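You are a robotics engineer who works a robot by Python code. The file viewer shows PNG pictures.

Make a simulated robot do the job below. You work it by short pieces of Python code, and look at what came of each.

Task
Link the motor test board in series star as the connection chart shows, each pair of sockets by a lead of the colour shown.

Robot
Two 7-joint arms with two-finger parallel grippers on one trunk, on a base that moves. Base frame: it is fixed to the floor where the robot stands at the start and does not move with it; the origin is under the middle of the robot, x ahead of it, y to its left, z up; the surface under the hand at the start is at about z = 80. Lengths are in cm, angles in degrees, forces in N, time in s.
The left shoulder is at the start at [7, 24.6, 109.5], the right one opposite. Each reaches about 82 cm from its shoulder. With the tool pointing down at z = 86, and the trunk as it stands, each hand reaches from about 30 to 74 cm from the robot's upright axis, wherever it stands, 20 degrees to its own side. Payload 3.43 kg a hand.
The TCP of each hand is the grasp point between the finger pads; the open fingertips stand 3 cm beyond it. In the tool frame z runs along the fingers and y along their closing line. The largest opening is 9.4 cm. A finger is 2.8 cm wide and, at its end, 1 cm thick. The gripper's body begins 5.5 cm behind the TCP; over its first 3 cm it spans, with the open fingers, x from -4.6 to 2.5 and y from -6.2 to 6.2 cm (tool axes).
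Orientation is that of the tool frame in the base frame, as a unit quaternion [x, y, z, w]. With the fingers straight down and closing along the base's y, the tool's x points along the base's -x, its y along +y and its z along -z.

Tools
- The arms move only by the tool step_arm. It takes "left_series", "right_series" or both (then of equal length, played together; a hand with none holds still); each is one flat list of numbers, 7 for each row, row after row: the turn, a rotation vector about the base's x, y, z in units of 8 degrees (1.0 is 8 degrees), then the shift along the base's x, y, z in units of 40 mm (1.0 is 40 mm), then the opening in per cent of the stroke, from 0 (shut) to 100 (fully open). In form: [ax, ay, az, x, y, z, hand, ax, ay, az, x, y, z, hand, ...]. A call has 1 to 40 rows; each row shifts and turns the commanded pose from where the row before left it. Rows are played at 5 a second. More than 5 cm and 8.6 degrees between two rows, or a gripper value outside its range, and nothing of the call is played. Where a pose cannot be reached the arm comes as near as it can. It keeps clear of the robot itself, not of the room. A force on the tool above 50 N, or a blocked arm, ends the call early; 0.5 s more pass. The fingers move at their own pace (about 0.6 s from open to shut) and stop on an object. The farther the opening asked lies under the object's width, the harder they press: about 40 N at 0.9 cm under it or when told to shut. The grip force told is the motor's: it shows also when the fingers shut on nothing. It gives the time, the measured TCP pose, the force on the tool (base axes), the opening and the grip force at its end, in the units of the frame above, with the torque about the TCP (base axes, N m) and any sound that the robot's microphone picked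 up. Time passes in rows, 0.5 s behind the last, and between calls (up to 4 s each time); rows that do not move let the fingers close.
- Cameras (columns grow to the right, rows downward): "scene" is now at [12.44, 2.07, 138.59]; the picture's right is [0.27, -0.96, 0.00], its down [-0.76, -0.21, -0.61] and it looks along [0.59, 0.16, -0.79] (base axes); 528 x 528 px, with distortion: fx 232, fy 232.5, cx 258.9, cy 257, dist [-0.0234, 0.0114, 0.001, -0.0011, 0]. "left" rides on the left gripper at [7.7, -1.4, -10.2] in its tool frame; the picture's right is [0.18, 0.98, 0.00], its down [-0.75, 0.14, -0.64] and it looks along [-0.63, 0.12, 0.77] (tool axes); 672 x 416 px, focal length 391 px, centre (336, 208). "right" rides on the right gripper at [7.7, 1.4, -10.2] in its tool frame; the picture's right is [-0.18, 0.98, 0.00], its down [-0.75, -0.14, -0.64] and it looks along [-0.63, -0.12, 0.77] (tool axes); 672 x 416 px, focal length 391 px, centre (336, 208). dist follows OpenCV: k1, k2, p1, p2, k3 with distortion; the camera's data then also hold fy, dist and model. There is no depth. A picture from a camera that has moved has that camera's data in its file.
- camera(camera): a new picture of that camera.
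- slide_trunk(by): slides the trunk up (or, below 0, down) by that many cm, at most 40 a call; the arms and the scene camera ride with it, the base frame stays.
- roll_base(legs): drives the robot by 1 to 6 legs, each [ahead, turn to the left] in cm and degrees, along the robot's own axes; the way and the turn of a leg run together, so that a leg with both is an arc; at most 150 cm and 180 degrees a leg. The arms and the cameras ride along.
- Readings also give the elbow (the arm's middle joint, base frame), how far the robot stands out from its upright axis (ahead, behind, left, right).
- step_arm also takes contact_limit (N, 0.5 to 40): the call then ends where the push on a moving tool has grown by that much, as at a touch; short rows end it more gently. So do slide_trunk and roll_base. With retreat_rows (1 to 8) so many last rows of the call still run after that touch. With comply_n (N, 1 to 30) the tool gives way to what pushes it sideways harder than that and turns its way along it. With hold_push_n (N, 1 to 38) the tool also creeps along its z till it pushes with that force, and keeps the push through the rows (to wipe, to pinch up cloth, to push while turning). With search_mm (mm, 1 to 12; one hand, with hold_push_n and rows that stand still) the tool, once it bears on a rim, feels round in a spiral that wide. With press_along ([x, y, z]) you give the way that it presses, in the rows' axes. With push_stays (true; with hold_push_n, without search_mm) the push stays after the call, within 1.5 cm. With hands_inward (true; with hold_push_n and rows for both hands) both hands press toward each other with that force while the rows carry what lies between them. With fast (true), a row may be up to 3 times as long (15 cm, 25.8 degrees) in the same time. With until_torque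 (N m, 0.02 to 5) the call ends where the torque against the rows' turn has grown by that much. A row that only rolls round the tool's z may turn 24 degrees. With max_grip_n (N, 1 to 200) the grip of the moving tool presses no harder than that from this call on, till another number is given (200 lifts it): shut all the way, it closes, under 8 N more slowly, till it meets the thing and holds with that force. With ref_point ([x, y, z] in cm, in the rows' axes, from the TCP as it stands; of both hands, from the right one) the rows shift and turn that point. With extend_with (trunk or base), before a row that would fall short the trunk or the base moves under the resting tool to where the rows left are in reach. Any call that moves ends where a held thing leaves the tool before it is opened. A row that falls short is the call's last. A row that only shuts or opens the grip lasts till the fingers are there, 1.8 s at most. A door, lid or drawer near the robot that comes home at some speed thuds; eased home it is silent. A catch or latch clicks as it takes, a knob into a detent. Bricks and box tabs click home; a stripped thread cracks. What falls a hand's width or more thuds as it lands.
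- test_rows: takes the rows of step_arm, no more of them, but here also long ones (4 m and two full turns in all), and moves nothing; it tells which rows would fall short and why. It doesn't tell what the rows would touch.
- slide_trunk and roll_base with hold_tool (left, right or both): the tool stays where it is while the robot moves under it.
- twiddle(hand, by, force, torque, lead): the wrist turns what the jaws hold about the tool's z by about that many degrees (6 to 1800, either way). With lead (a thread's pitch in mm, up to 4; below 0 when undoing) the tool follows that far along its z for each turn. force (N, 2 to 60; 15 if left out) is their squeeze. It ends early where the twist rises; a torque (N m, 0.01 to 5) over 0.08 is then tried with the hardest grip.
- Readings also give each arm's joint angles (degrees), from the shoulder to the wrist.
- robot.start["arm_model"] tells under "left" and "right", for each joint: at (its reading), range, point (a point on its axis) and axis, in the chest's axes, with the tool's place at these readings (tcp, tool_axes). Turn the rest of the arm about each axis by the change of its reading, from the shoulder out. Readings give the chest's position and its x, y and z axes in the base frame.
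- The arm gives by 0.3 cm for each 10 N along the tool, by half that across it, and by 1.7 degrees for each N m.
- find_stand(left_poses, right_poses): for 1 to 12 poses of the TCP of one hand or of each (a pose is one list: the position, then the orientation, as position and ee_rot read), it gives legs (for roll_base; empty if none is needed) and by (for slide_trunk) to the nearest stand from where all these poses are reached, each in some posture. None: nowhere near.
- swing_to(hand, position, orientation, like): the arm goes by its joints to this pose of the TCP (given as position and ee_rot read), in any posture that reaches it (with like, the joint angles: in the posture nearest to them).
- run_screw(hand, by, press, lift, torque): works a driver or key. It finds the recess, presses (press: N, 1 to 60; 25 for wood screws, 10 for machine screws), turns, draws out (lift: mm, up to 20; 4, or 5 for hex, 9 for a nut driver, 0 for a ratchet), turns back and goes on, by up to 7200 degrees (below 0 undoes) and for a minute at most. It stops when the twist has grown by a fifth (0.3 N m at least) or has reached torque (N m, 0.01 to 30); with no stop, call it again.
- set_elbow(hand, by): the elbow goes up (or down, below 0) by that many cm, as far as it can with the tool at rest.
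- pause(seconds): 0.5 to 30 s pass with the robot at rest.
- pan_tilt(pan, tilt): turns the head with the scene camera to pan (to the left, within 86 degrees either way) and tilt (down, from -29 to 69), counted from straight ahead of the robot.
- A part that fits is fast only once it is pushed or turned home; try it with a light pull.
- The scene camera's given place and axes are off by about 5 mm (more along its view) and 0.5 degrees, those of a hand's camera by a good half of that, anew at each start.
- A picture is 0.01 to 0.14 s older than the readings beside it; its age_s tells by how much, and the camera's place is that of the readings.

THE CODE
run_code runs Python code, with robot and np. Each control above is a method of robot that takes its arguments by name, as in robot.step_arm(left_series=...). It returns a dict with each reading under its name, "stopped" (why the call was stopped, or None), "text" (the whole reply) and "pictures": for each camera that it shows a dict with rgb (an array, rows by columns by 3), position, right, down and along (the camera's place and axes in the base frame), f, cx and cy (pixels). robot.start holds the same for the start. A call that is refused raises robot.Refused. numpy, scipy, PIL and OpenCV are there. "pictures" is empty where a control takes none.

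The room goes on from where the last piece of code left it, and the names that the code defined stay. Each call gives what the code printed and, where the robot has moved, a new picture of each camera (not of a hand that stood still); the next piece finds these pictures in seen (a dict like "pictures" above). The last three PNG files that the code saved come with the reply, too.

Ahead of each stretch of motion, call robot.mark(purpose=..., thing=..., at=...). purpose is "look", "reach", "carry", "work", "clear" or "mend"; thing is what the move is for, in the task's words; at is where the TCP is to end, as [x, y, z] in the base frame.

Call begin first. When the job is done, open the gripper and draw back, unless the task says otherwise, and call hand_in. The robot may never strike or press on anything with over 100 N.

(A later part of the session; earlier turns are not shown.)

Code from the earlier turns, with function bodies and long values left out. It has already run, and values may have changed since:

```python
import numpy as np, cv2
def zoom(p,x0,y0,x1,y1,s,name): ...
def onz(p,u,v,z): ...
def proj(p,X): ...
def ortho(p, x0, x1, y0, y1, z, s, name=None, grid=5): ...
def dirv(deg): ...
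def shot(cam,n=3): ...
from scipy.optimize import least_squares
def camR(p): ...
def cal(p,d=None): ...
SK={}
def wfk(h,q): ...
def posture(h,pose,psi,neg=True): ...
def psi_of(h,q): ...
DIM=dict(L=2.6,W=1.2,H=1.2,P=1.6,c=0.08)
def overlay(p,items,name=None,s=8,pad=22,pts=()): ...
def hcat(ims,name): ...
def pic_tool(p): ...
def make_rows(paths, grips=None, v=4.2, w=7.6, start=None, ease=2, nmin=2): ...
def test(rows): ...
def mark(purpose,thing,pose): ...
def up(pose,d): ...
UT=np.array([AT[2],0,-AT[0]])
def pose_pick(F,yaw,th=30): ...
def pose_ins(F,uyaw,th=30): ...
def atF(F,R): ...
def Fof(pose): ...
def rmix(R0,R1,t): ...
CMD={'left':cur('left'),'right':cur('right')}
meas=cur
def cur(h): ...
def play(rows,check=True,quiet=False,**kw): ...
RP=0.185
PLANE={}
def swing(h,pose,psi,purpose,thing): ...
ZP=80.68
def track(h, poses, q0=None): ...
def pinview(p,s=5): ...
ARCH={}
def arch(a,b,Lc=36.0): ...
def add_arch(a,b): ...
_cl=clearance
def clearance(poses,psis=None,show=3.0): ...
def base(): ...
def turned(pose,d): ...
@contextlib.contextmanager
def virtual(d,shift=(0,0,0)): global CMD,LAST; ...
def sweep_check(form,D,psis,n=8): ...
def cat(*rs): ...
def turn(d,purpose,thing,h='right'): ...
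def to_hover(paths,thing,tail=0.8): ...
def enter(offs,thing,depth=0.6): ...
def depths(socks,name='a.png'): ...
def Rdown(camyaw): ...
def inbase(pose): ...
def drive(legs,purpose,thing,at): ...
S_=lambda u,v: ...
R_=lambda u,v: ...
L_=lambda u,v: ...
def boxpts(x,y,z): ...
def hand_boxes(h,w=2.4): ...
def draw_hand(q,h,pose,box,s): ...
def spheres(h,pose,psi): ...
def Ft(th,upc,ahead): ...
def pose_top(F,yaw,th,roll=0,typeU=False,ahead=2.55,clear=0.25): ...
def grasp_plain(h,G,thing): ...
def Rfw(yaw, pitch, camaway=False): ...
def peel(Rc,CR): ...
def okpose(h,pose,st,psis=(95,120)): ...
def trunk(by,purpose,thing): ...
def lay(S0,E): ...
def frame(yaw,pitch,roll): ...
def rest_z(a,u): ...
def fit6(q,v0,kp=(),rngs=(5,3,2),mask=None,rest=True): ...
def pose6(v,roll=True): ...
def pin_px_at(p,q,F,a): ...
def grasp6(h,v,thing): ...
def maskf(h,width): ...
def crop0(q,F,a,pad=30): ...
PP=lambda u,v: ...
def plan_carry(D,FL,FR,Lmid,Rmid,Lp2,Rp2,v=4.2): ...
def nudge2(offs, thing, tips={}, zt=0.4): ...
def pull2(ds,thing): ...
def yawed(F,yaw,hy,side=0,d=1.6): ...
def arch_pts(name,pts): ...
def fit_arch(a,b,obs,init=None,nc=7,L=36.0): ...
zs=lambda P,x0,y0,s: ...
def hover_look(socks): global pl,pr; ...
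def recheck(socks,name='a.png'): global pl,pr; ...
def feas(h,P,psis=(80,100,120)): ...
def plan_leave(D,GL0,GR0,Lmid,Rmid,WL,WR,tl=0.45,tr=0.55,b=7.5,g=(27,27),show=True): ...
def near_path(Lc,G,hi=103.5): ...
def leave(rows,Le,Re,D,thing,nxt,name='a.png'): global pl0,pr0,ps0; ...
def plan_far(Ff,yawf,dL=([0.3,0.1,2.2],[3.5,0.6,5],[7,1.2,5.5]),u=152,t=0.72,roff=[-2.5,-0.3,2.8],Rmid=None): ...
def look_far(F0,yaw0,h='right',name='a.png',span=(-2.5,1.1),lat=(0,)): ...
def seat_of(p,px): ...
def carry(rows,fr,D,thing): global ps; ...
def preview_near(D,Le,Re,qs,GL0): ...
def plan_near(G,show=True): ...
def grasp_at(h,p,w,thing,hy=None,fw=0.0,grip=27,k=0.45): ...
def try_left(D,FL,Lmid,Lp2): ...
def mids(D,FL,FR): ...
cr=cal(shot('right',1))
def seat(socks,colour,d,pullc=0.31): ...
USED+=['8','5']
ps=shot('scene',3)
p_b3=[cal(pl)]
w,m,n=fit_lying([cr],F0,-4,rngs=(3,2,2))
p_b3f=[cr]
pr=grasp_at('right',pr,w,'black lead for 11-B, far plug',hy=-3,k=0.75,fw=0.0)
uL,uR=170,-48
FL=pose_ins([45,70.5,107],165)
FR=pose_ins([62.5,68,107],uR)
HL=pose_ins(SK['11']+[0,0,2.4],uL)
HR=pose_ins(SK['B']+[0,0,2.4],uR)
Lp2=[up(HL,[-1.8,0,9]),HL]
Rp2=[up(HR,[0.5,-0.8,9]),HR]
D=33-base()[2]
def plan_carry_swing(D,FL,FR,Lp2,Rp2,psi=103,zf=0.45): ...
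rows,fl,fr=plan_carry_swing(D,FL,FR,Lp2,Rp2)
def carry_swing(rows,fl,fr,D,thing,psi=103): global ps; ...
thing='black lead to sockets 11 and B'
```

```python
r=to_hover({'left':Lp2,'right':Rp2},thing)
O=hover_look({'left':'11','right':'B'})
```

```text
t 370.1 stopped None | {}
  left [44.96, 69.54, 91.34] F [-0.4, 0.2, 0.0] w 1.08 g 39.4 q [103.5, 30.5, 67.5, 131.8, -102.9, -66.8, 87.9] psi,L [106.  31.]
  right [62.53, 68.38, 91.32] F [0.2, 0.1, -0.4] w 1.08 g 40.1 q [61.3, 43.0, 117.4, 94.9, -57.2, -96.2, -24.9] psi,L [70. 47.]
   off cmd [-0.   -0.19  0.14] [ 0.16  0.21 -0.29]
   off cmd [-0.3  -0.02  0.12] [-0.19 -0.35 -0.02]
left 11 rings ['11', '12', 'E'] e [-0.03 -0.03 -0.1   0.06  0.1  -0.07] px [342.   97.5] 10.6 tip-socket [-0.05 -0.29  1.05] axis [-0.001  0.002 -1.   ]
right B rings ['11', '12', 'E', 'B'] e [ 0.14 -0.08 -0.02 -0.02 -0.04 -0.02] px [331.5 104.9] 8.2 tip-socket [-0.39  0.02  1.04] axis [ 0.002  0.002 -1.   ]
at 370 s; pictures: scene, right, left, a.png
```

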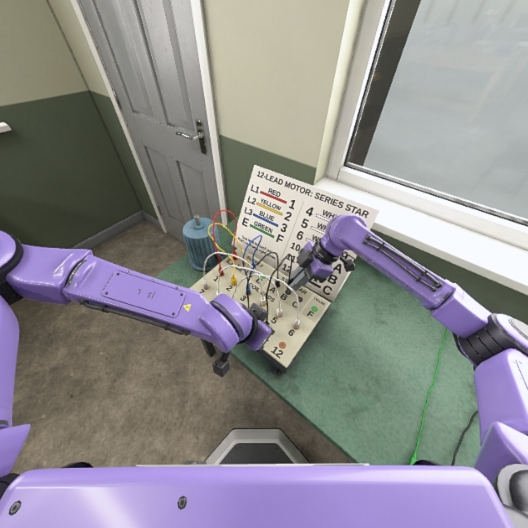

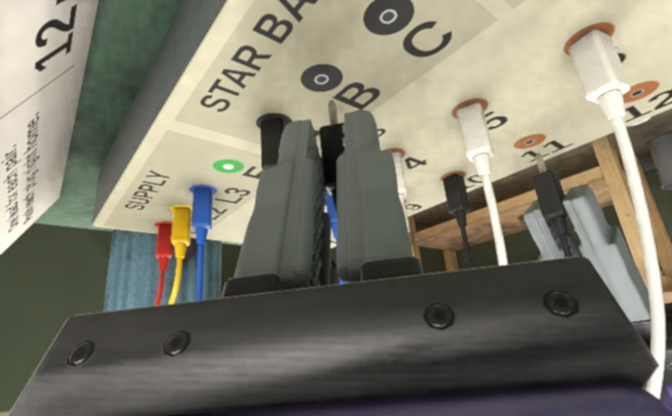

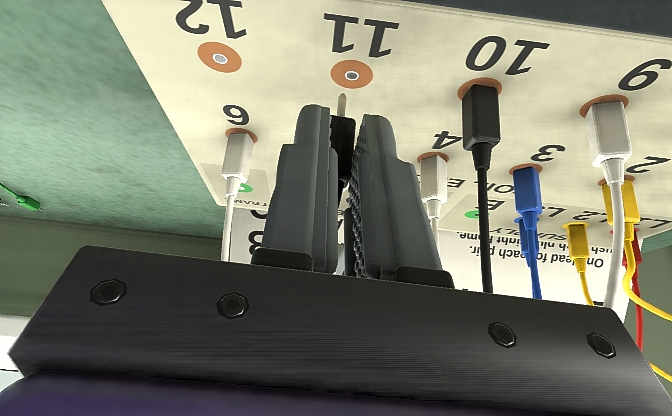

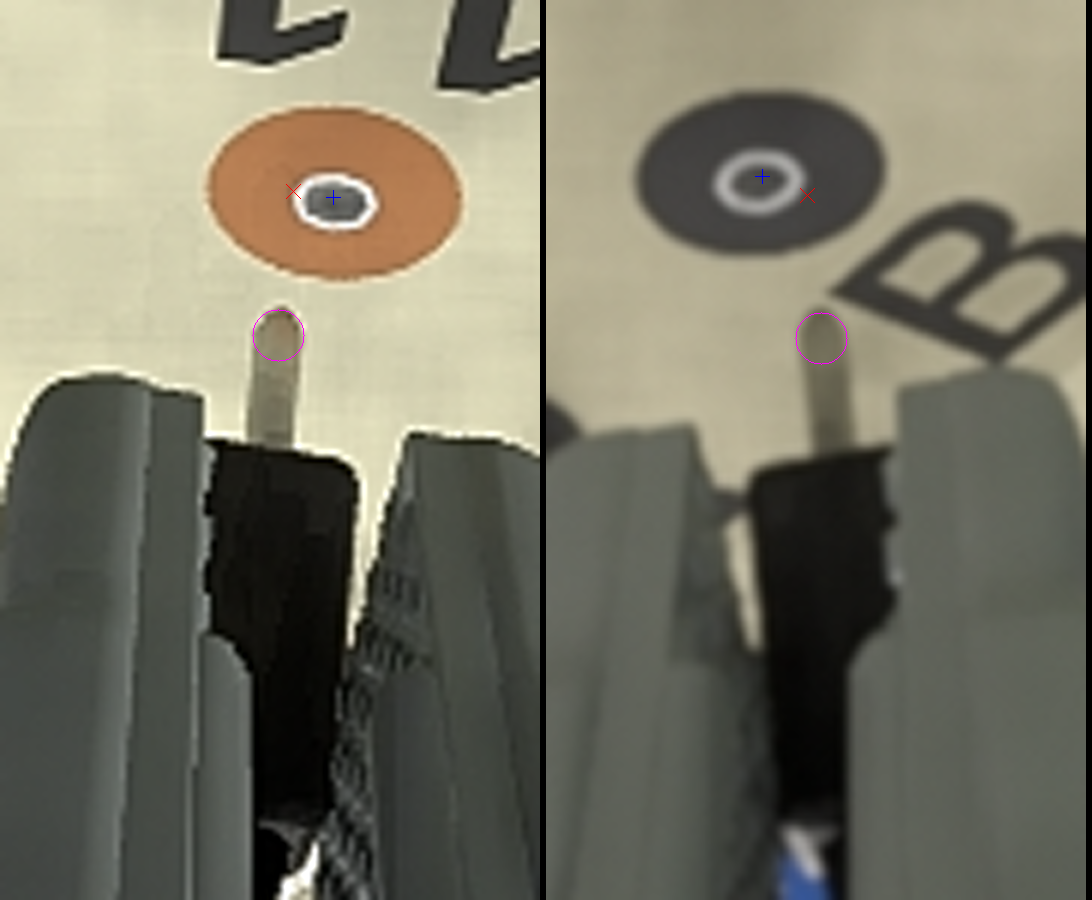

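```python
bias={'left':0.04*dirv(uL),'right':-0.10*dirv(uR)}
r=nudge2({h:(o-bias[h])*[.8,.8,1] for h,o in O.items()},thing,zt=0.42)
O=recheck({'left':'11','right':'B'})
```

```text
left 11 [-0.13 -0.02  0.31] ['12', 'E']
right B [-0.02 -0.    0.38] ['11', '12', 'B', 'C']
at 371 s; pictures: scene, right, left, a.png
```

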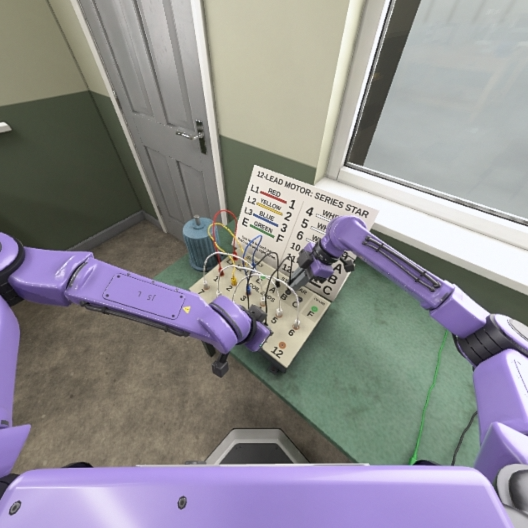

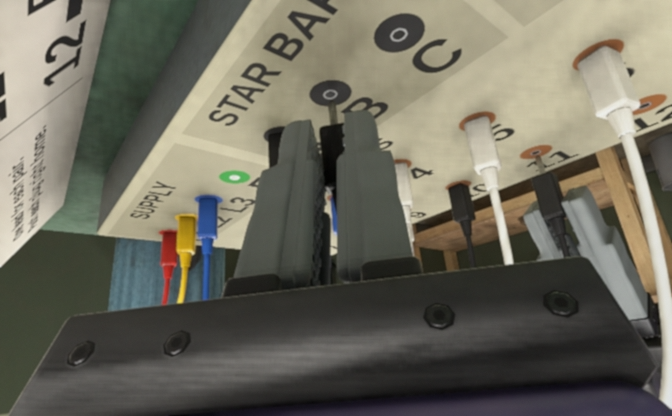

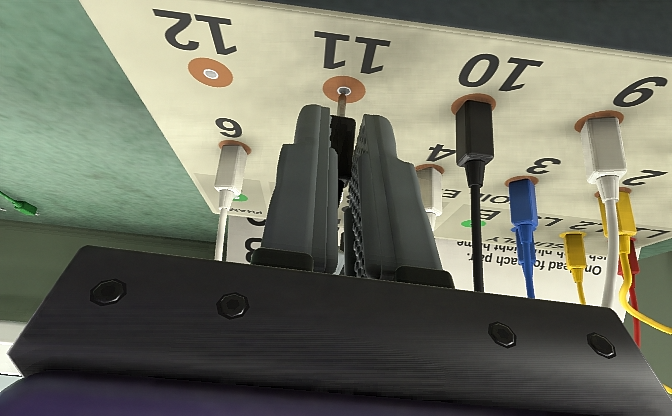

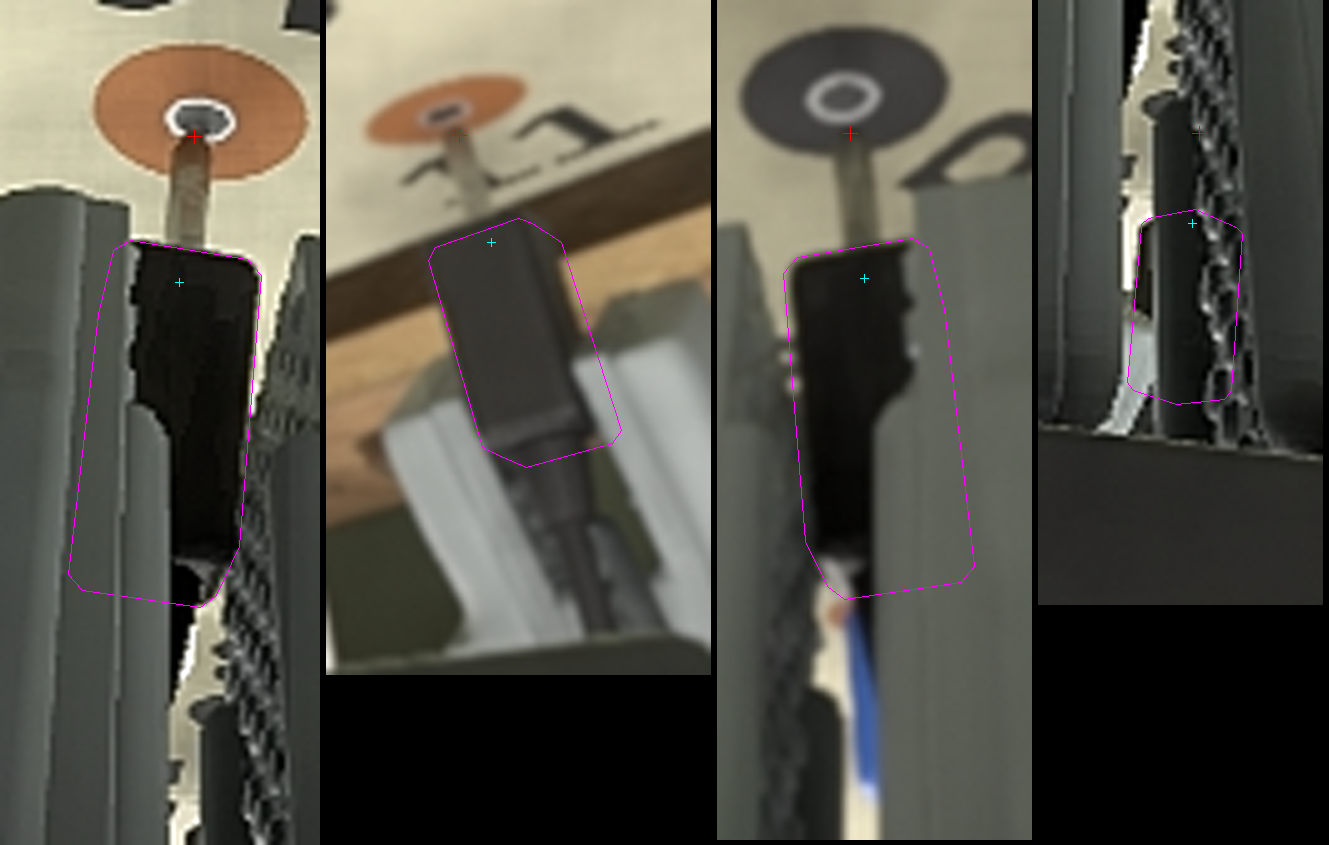

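```python
O={'left':np.array([-0.07,-0.03,0.28]),'right':np.array([0.02,-0.05,0.41])}
r=enter(O,'black lead into sockets 11 and B')
d=depths({'left':'11','right':'B'})
```

```text
t 372.8 stopped None | {}
  left [45.03, 69.82, 89.9] F [-1.7, 0.4, 2.7] w 1.08 g 39.9 q [101.9, 30.5, 66.0, 131.2, -105.8, -65.7, 87.8] psi,L [105.  31.]
  right [62.95, 68.5, 89.81] F [1.3, 0.2, 4.0] w 1.08 g 40.1 q [60.2, 42.7, 116.8, 93.4, -58.7, -94.4, -27.3] psi,L [70. 47.]
   off cmd [-0.01 -0.17  0.21] [ 0.06  0.33 -0.32]
   off cmd [-0.12  0.01  0.24] [ 0.04 -0.57 -0.21]
left 11 tip-socket [-0.07  0.01 -0.32] ['12', 'E']
right B tip-socket [-0.05  0.08 -0.43] ['11', 'C']
at 373 s; pictures: scene, right, left, a.png
```

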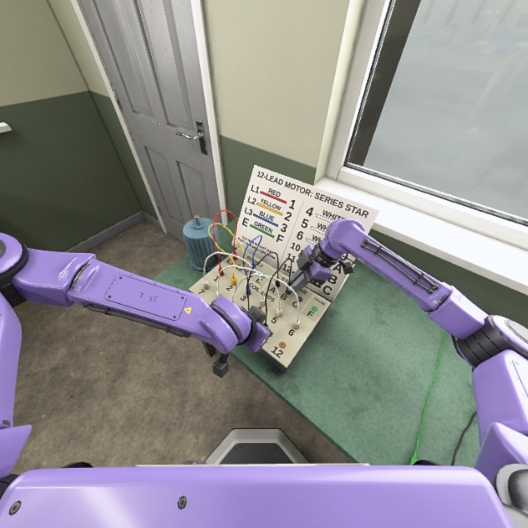

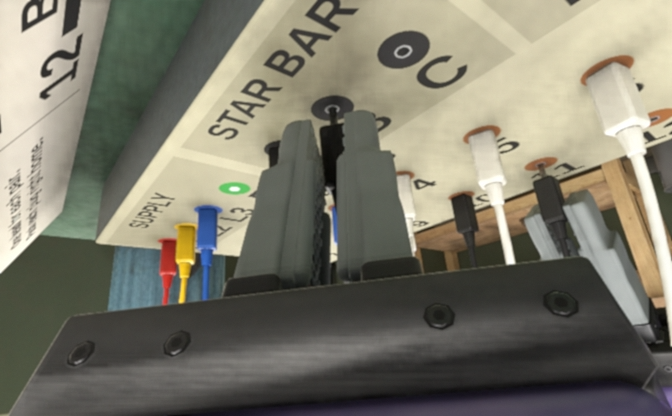

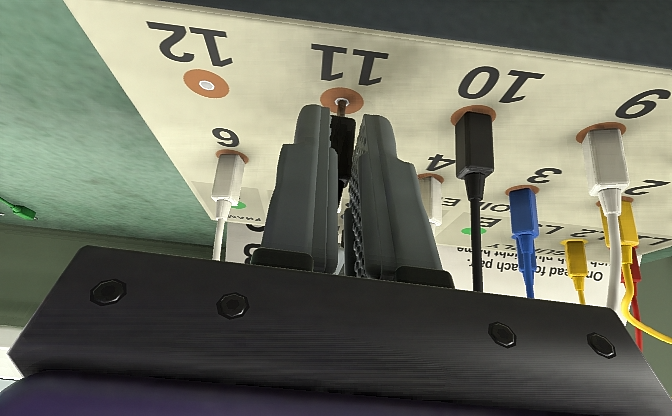

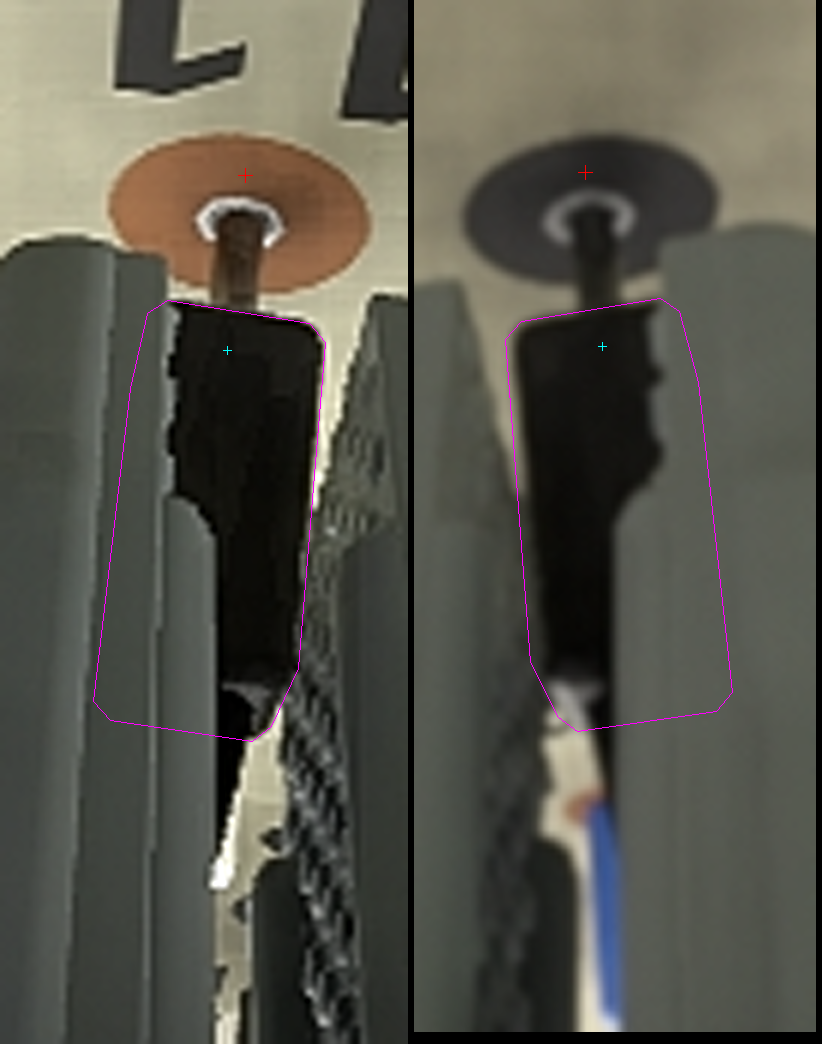

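```python
d=seat({'left':'11','right':'B'},'black',d)
```

```text
t 375.3 stopped stopped in row 10 (left hand): the force on the tool changed by as much as was asked; the commanded pose now lies on the row's line, as far along as the tool got | {'heard': 'snap'}
  left [44.91, 69.84, 88.83] F [-0.8, -0.4, 3.7] w 1.08 g 40.4 q [100.6, 30.6, 65.5, 131.2, -108.2, -65.8, 88.7] psi,L [105.  31.]
   off cmd [0. 0. 0.] [0. 0. 0.]
t 377.8 stopped stopped in row 10 (right hand): the force on the tool changed by as much as was asked; the commanded pose now lies on the row's line, as far along as the tool got | {'heard': 'snap'}
  right [62.97, 68.49, 88.86] F [-1.7, -1.5, 1.8] w 1.08 g 40.0 q [60.3, 42.9, 115.7, 92.8, -58.6, -92.8, -29.2] psi,L [71. 47.]
   off cmd [0. 0. 0.] [0. 0. 0.]
left 11 tip-socket [-0.05 -0.01 -1.33] ['12']
right B tip-socket [-0.02  0.09 -1.41] ['11', 'C']
t 378.7 stopped None | {}
  left [45.0, 69.81, 89.0] F [-2.5, -1.5, -5.8] w 1.08 g 40.3 q [101.0, 30.5, 65.6, 130.9, -106.8, -65.5, 87.8] psi,L [105.  32.]
  right [62.95, 68.53, 88.89] F [-2.1, -0.7, -4.1] w 1.08 g 39.7 q [60.7, 42.9, 115.3, 93.1, -58.8, -93.1, -28.1] psi,L [71. 47.]
   off cmd [ 0.09 -0.03 -0.16] [-0.26  0.86 -0.09]
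   off cmd [-0.02  0.04 -0.29] [-0.82 -0.12 -0.42]
left 11 tip-socket [-0.1   0.02 -1.29] ['12']
right B tip-socket [-0.06  0.11 -1.44] ['11', 'C']
at 379 s; pictures: scene, right, left, a.png
```

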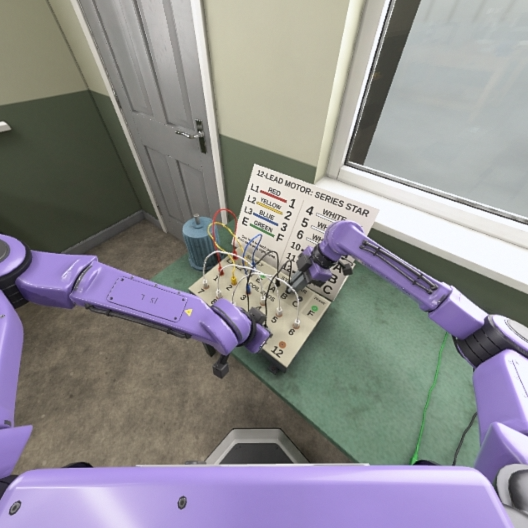

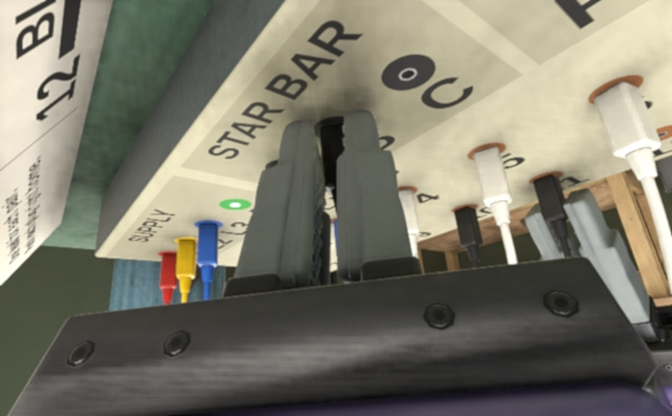

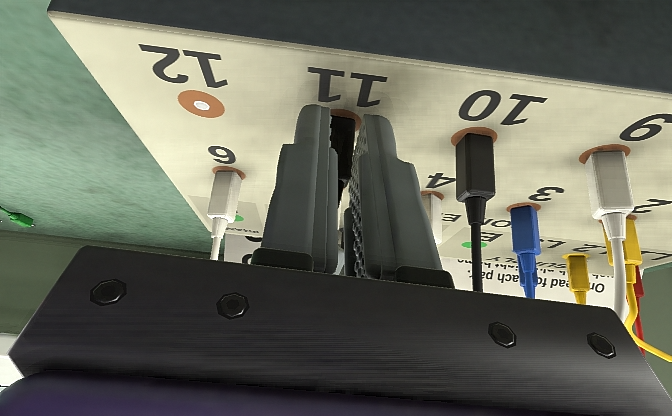

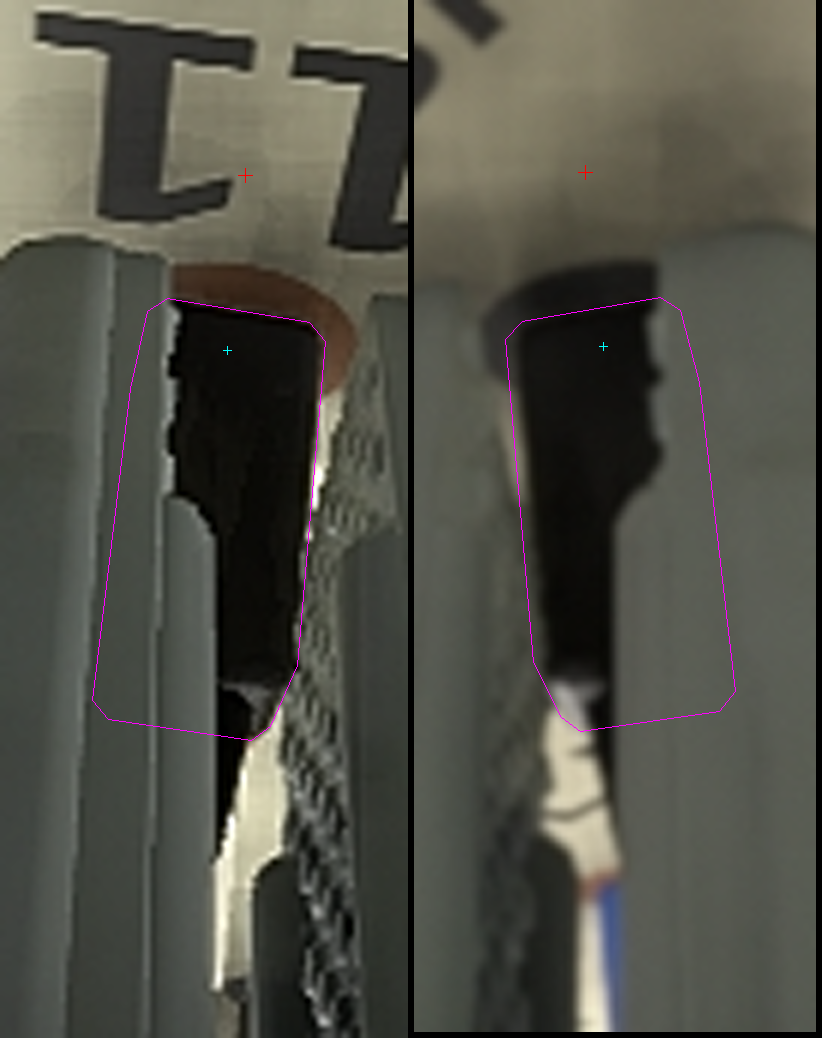

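```python
USED+=['11','B']; ARCH['11-B']=arch('11','B'); ims=[]
for q,tip,rear in zip(p_b3,((133,79),(110,47)),((86,147),(46,121))):
    F0=np.array(onz(q,*tip,ZP))-1.25*dirv(175)
    v,m6=fit6(q,np.r_[F0[:2],ZP,178,5,0],kp=[(DIM['P']-RP,tip,1.5),(-3.63,rear,1.5)],rngs=(6,4,3,2)); print(v.round(2),round(m6,2))
    a,u=frame(*v[3:]); ims.append(overlay(q,[(v[:3],a,u)],s=6,pad=22))
hcat(ims,'a.png')
q=p_b3f[0]; print([np.round(onz(q,x,y,ZP),1) for x,y in ((614,128),(636,146))])
```

```text
[ 41.93  24.53  80.67 174.49  13.81   4.39] 0.37
[ 41.62  24.53  80.76 179.2    9.09  16.67] 0.4
[array([83.5, 21.3, 80.7]), array([82.4, 20.8, 80.7])]
at 379 s; pictures: a.png
```

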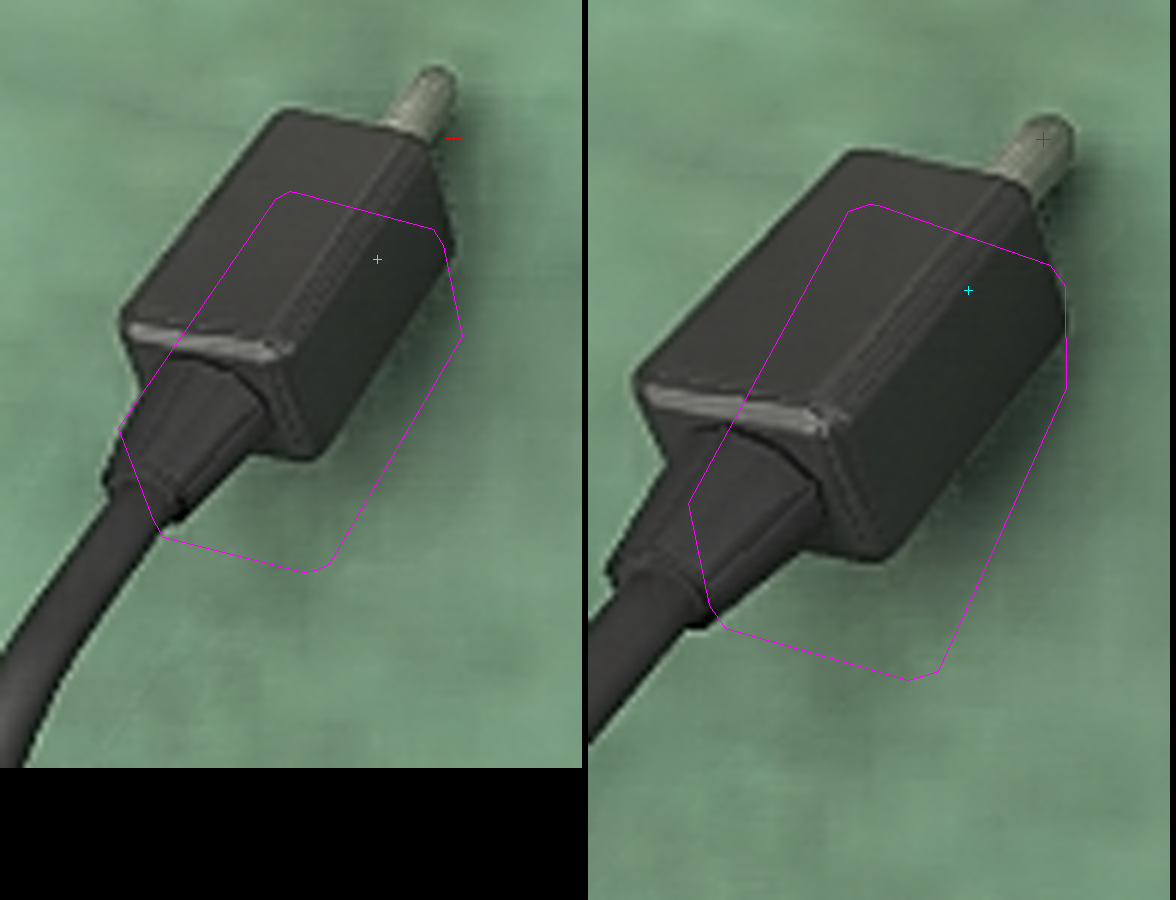

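```python
def kpfit(obs,v0):
    def res(x):
        a,u=frame(x[3],x[4],0); o=[[(x[2]-rest_z(a,u))/0.02]]
        for q,kp in obs:
            for l,px,sg in kp: o.append((proj(q,x[:3]+a*l)[0]-px)/sg)
        return np.concatenate(o)
    f=least_squares(res,np.array(v0,float)); return np.r_[f.x,0],f.fun
obs=[(q,[(DIM['P']-RP,tip,1.0),(-3.63,rear,1.0)]) for q,tip,rear in zip(p_b3,((133,78.5),(110,46.5)),((85,145.5),(45,119.5)))]
v0,f=kpfit(obs,[41.3,24.5,80.7,175,12]); print(v0.round(2),f.round(1)); ims=[]
for q,kp in obs:
    v,m6=fit6(q,v0,kp=kp,rngs=(3,2,2)); print(v.round(2),round(m6,2))
    a,u=frame(*v[3:]); ims.append(overlay(q,[(v[:3],a,u)],s=6,pad=22))
hcat(ims,'a.png')
```

```text
[ 41.3   24.36  80.71 177.18  20.62   0.  ] [-0.   1.3 -1.2  1.6 -2.1 -1.1  0.9 -1.3  1.7]
[ 41.21  24.31  80.64 175.39  17.56   4.22] 0.23
[ 41.03  24.27  80.51 175.03  17.43  -1.23] 0.17
at 379 s; pictures: a.png
```

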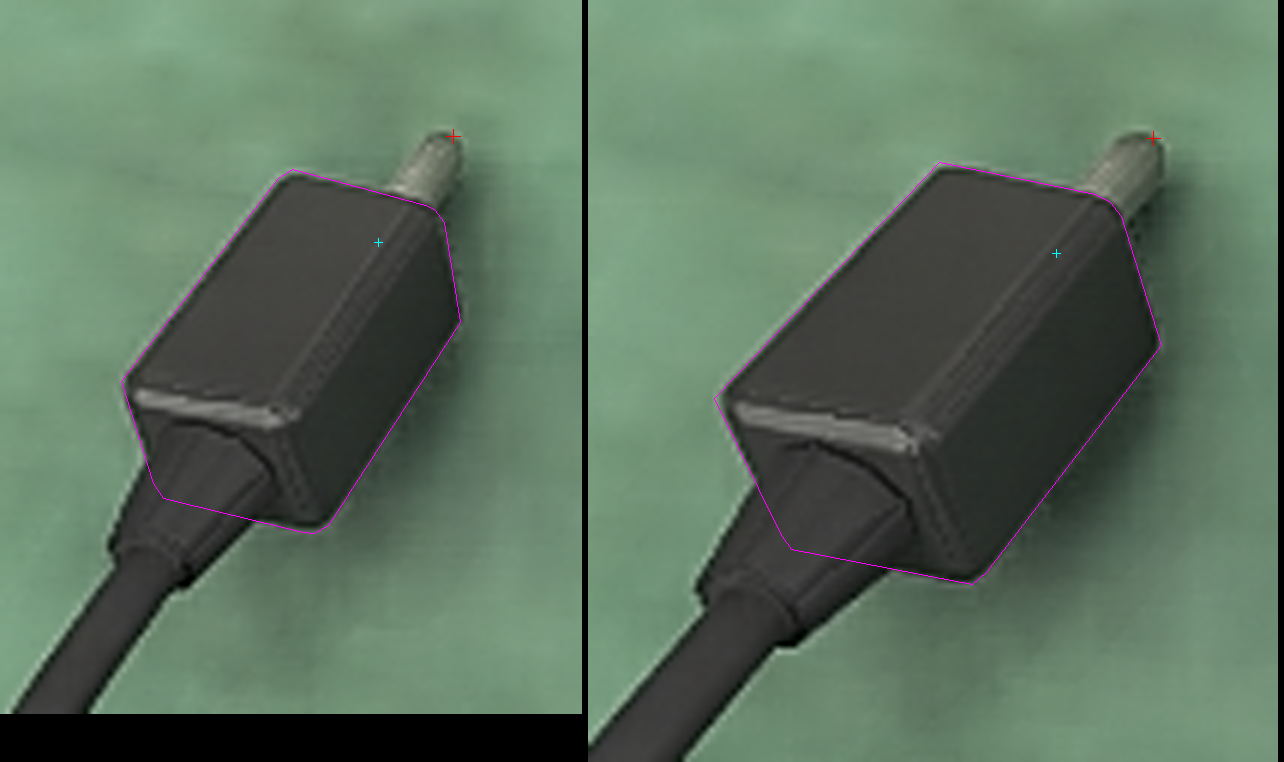

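```python
v3=np.array([41.15,24.3,80.6,175.2,17.5,0])
D=-22-base()[2]
GL0=pose6(v3,False); GR0=pose_pick([80,20.5,ZP],10)
args=([([42,69,97.5],0.1),([42,67.5,101.5],0.3)],[([66,64.5,97.5],0.1),([69.5,62,101.5],0.34)],[43.5,33,104],[56.5,6,104])
rows,Le,Re,qs=plan_leave(D,GL0,GR0,*args,g=(25,25),tl=0.5)
preview_near(D,Le,Re,qs,GL0)
with virtual(D):
    for yaw in (0,10,20): G=pose_pick([80,20.5,ZP],yaw); print(yaw,feas('right',G,(60,80,100)),posture('right',G,80)); _cl({'right':[G],'left':[atF([46,29,86],rmix(GL0[1],pose_ins([0,0,0],138)[1],0.6))]},{'right':75,'left':140},4)
```

```text
ends [ 44.2  65.1 104. ] [ 73.8  60.2 104. ] 15 every row is in reach
clear {'arms': (14.2, 0, 'finger', 'fing2'), 'l:plug10': (2.0, 0, 'fing2')} plug gap max 30.0
  arches {'l:11-B': (0.3, 0, 'tip'), 'r:11-B': (0.2, 0, 'tip')}
{'left': ([124.0, 20.0, 80.0, 107.0, -22.0, -91.0, 94.0], 117), 'right': ([65.0, 61.0, 137.0, 109.0, -68.0, -103.0, -84.0], 67)}
sweep {}
near [ 88.  -8.  62.  60.  -7. -92.  95.] 0.01 [113.  57.]
clear {'arms': (8.1, 6, 'wrist', 'body')} plug gap max 33.4
  arches {}
0 6,8,10,L54 [  63.9164816    22.74877557   93.15983672   71.72675224 -155.90044993  -36.00367122 -105.51442489]
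clear {'arms': (4.5, 0, 'body', 'fore'), 'r:bench': (1.9, 0, 'fing2'), 'r:plate': (1.5, 0, 'body')} plug gap max 35.4
10 6,8,10,L54 [  63.50473208   24.90252229   95.08834495   69.31017891 -141.14761388  -23.57854448 -132.22726328]
clear {'arms': (6.8, 0, 'body', 'fore'), 'r:bench': (1.9, 0, 'fing2'), 'r:fan': (3.6, 0, 'wrist'), 'r:plate': (0.6, 0, 'body')} plug gap max 35.4
20 L56 None
clear {'arms': (8.9, 0, 'body', 'fore'), 'r:bench': (1.9, 0, 'fing2'), 'r:fan': (3.7, 0, 'wrist'), 'r:plate': (0.1, 0, 'block')} plug gap max 35.4
at 379 s; pictures: scene
```

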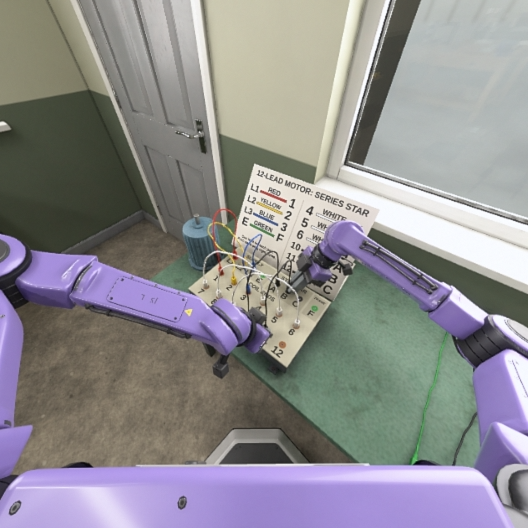

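```python
add_arch('11','B')
leave(rows,Le,Re,D,'black lead 11-B','black lead for 12-C',name='c.png')
ps=shot('scene',3); ortho(cal(ps),34,90,0,40,80.3,16,'b.png',5)
def near_path(Lc,G,hi=103.5):
    F=Fof(G); F0=Fof(Lc); uu=G[1]@UT; PRE=up(G,uu*2.8+[0.4,-0.2,0]*np.array([uu[2]>0.99]*3))
    return [atF([F[0]+1.0+0.25*(F0[0]-F[0]),F[1]+0.3*(F0[1]-F[1]),min(hi,F0[2]-5)],rmix(Lc[1],G[1],0.5)),atF(F+[1,-0.2,9] if uu[2]>0.99 else F+[-0.5,0,9],rmix(Lc[1],G[1],0.9)),PRE]
rows=plan_near(GL0)
```

```text
t 382.9 stopped None | {}
  left [44.41, 66.1, 108.13] F [0.1, -0.6, -0.3] w 2.48 g 0.2 q [125.0, 19.7, 78.9, 106.0, -20.8, -91.3, 93.0] psi,L [118.  42.]
  right [72.95, 58.07, 107.39] F [-0.6, 0.9, -0.1] w 2.52 g 0.0 q [76.4, 66.0, 122.1, 110.3, -67.4, -93.9, -86.9] psi,L [75. 41.]
   off cmd [ 0.06  0.15 -0.01] [-0.12  0.49 -0.01]
   off cmd [ 0.09 -0.13 -0.21] [ 0.41 -0.4  -0.38]
turn None [ 13.27  49.92 -21.8 ] {'left': array([-0.19, -0.15, -0.02]), 'right': array([-0.31, -0.1 , -0.14])}
9 every row is in reach
[ 88.  -8.  62.  59.  -6. -92.  95.] [114.  57.]
clear {'arms': (7.8, 6, 'wrist', 'body')} plug gap max 33.4
  arches {}
at 386 s; pictures: scene, right, left, c.png, b.png
```

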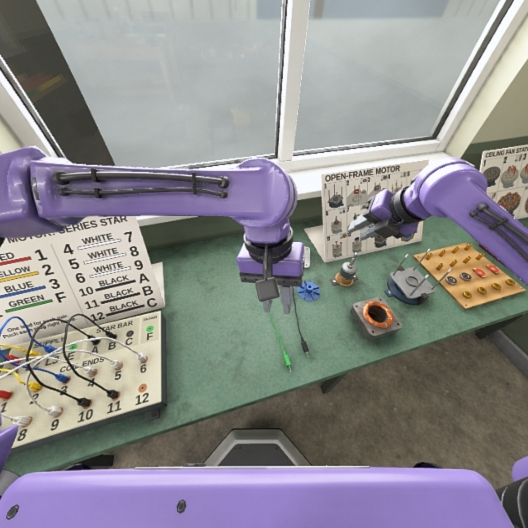

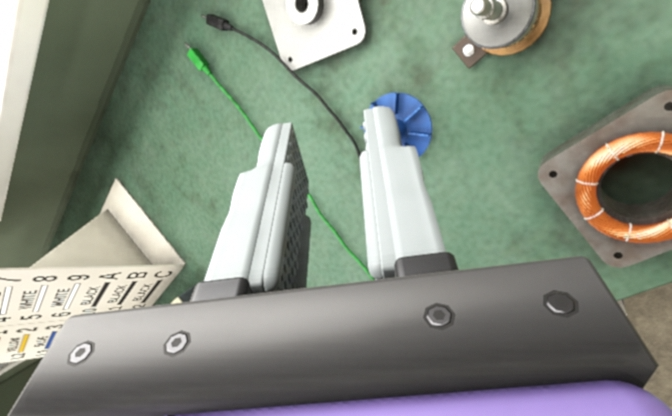

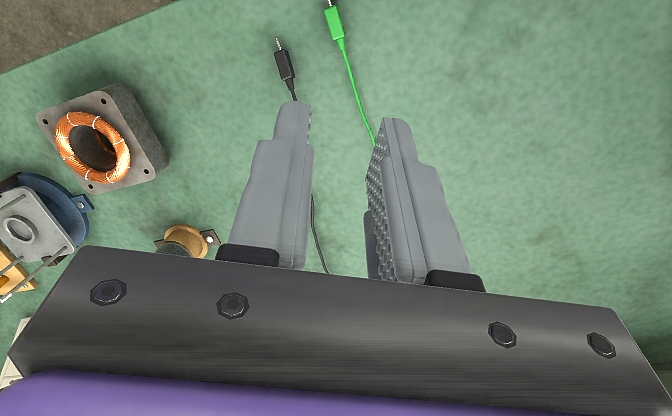

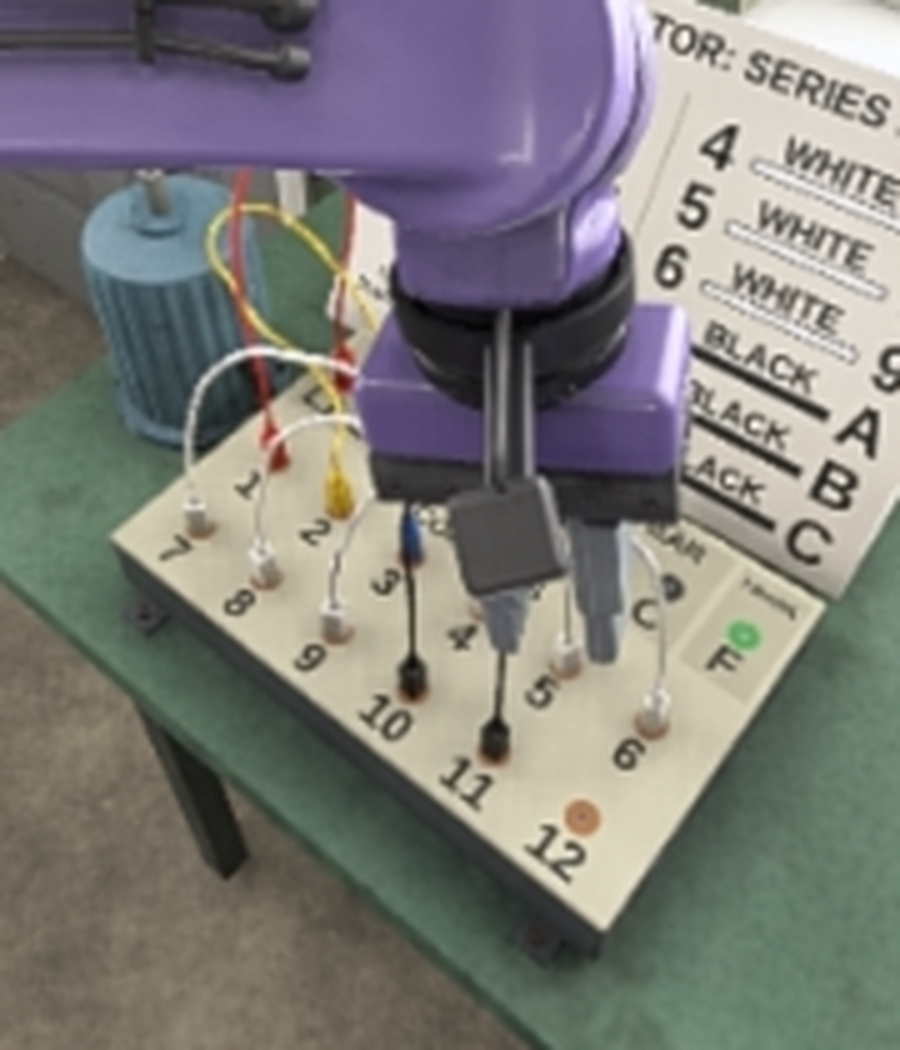

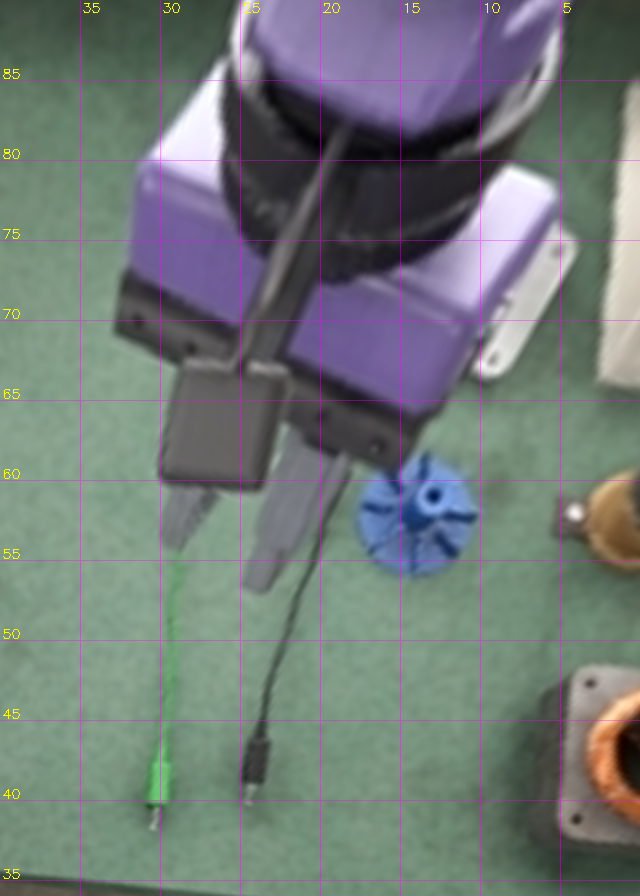

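```python
mark('reach','black lead for 12-C, near plug',GL0); r=play(rows)
pl=shot('left'); cl=cal(pl); a,u=frame(*v3[3:])
print(proj(cl,[v3[:3]+a*(DIM['P']-RP),v3[:3]-a*3.63]))
v,m6=fit6(cl,v3,rngs=(7,5,3,2),mask=maskf('left',2.5)); print(v.round(2),m6,'cam-cmd',(pic_tool(pl)[0]-CMD['left'][0]).round(2))
a,u=frame(*v[3:]); hcat([overlay(cl,[(v[:3],a,u)],s=7,pad=30,pts=[v[:3]-a*3.63])],'a.png')
```

```text
t 388.2 stopped None | {}
  left [42.89, 24.02, 86.41] F [0.0, 0.4, 0.2] w 2.48 g 0.0 q [91.5, -7.0, 63.4, 64.0, -4.9, -91.2, 97.4] psi,L [113.  56.]
   off cmd [-0.21 -0.12 -0.02] [0.08 0.35 0.22]
[[333.66937944 142.62949138]
 [323.18880329 239.57202012]]
[ 40.93  24.17  80.77 178.03   2.88  14.96] 0.16593302473404492 cam-cmd [-0.4  -0.1  -0.02]
at 388 s; pictures: scene, left, a.png
```

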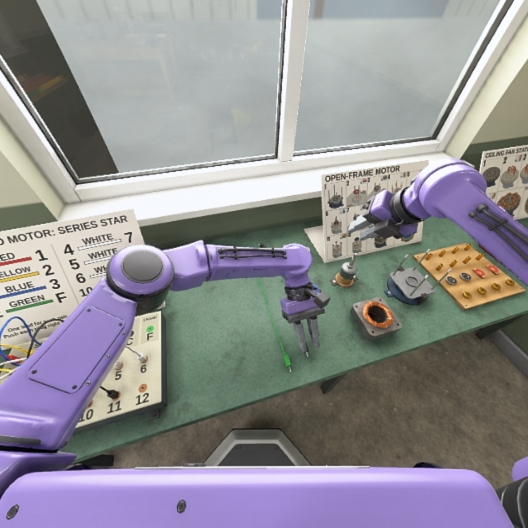

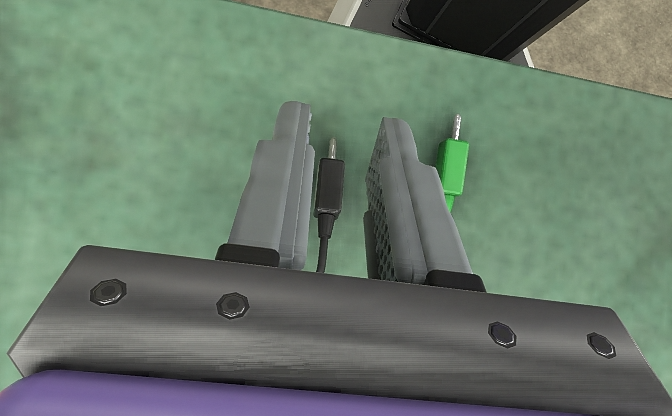

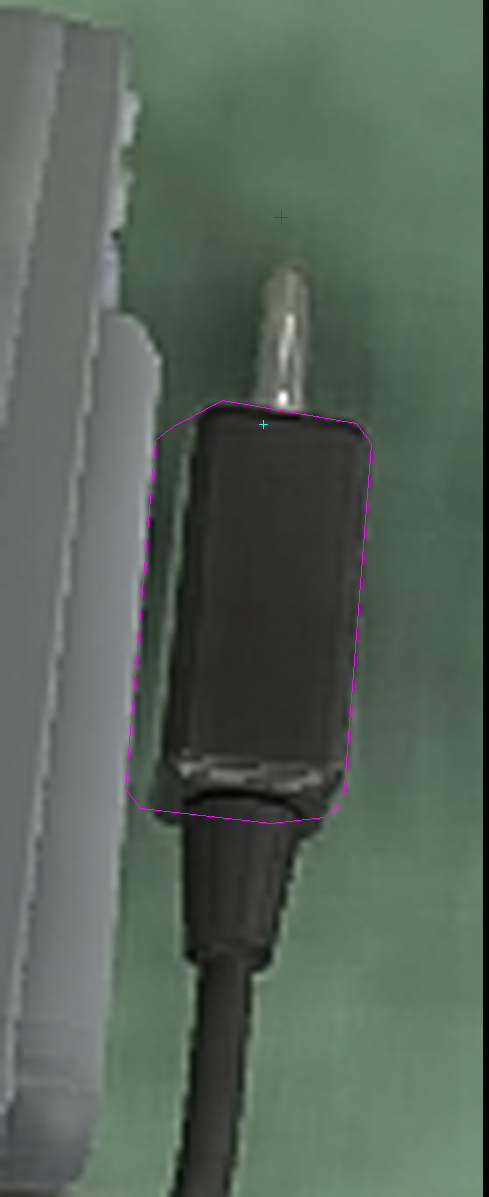

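```python
kp=[(DIM['P']-RP,(332.6,142.2),0.7),(-3.63,(324.0,236.5),1.0)]
def res(x):
    a,u=frame(x[2],17.5,0); F=np.r_[x[:2],rest_z(a,u)]; return np.concatenate([(proj(cl,F+a*l)[0]-px)/sg for l,px,sg in kp])
f=least_squares(res,[41.1,24.3,175]); a,u=frame(f.x[2],17.5,0); v=np.r_[f.x[:2],rest_z(a,u),f.x[2],17.5,0]; print(v.round(2),f.fun.round(1))
v2,m6=fit6(cl,v,kp=kp,rngs=(2,2),mask=maskf('left',2.7)); print(v2.round(2),m6)
a2,u2=frame(*v2[3:]); hcat([overlay(cl,[(v[:3],a,u)],s=7,pad=30,pts=[v[:3]-a*3.63]),overlay(cl,[(v2[:3],a2,u2)],s=7,pad=30,pts=[v2[:3]-a2*3.63])],'a.png')
```

```text
[ 41.09  24.27  80.65 176.08  17.5    0.  ] [ 0.2 -1.5 -0.2  1.9]
[ 41.04  24.31  80.65 175.75  16.92  -3.62] 0.2464066662455875
at 388 s; pictures: a.png
```

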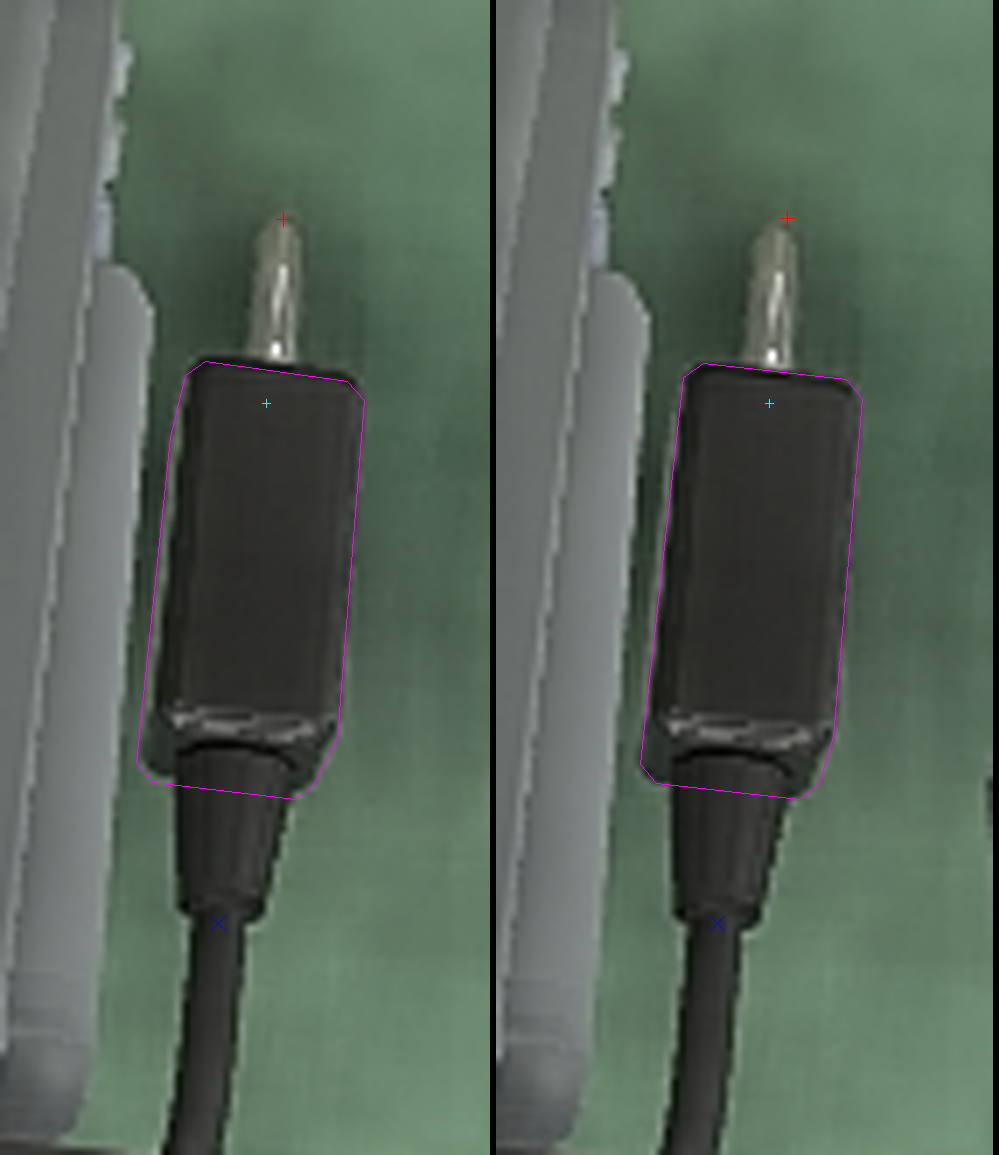

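```python
vt=np.r_[v2[:3],175.8,17.2,0]; vc=vt.copy(); vc[:2]-=0.7*(pic_tool(pl)[0]-CMD['left'][0])[:2]
pl=grasp6('left',vc,'black lead for 12-C, near plug')
a,u=frame(*vt[3:]); q=cal(pl); cp_=q['position']+0.5*(meas('left')[0]-pic_tool(pl)[0]); print(PLANE['left'][1]); PLANE['left']=(camR(q).T@u,(vt[:3]-cp_)@u); print(PLANE['left'][1])
hcat([pinview(pl,5)],'a.png')
rows,GR0=plan_far(np.array([78,20.8]),2,dL=([-0.2,0.1,2.2],[0.5,2,5],[1.5,4.5,5.5]),u=138,t=0.6,roff=[-1.5,0,4.2],Rmid=[([58,7,103],.08),([65,12,98],.42),([72,18,90.5],.8)])
```

```text
t 389.8 stopped None | {}
  left [43.92, 24.17, 83.7] F [0.5, 0.1, -0.1] w 1.07 g 39.5 q [88.2, -8.2, 61.4, 59.5, -5.4, -91.2, 94.6] psi,L [114.  57.]
   off cmd [-0.21  0.   -0.09] [ 0.   -0.09  0.14]
   u offsets [-0.0, -0.02, 0.03]
-13.585515680760631
-13.50634674686001
11 every row is in reach
clear {'arms': (4.1, 6, 'wrist', 'wrist'), 'r:bench': (1.9, 15, 'fing2'), 'r:fan': (2.9, 15, 'block'), 'r:plate': (1.5, 15, 'body')} plug gap max 36.5
  arches {}
left [122.  -0.  58. 107. -48. -56.  99.] [134.  42.]
right [  57.   30.  106.   87. -149.  -45. -117.] [70. 50.]
at 390 s; pictures: scene, left, a.png
```

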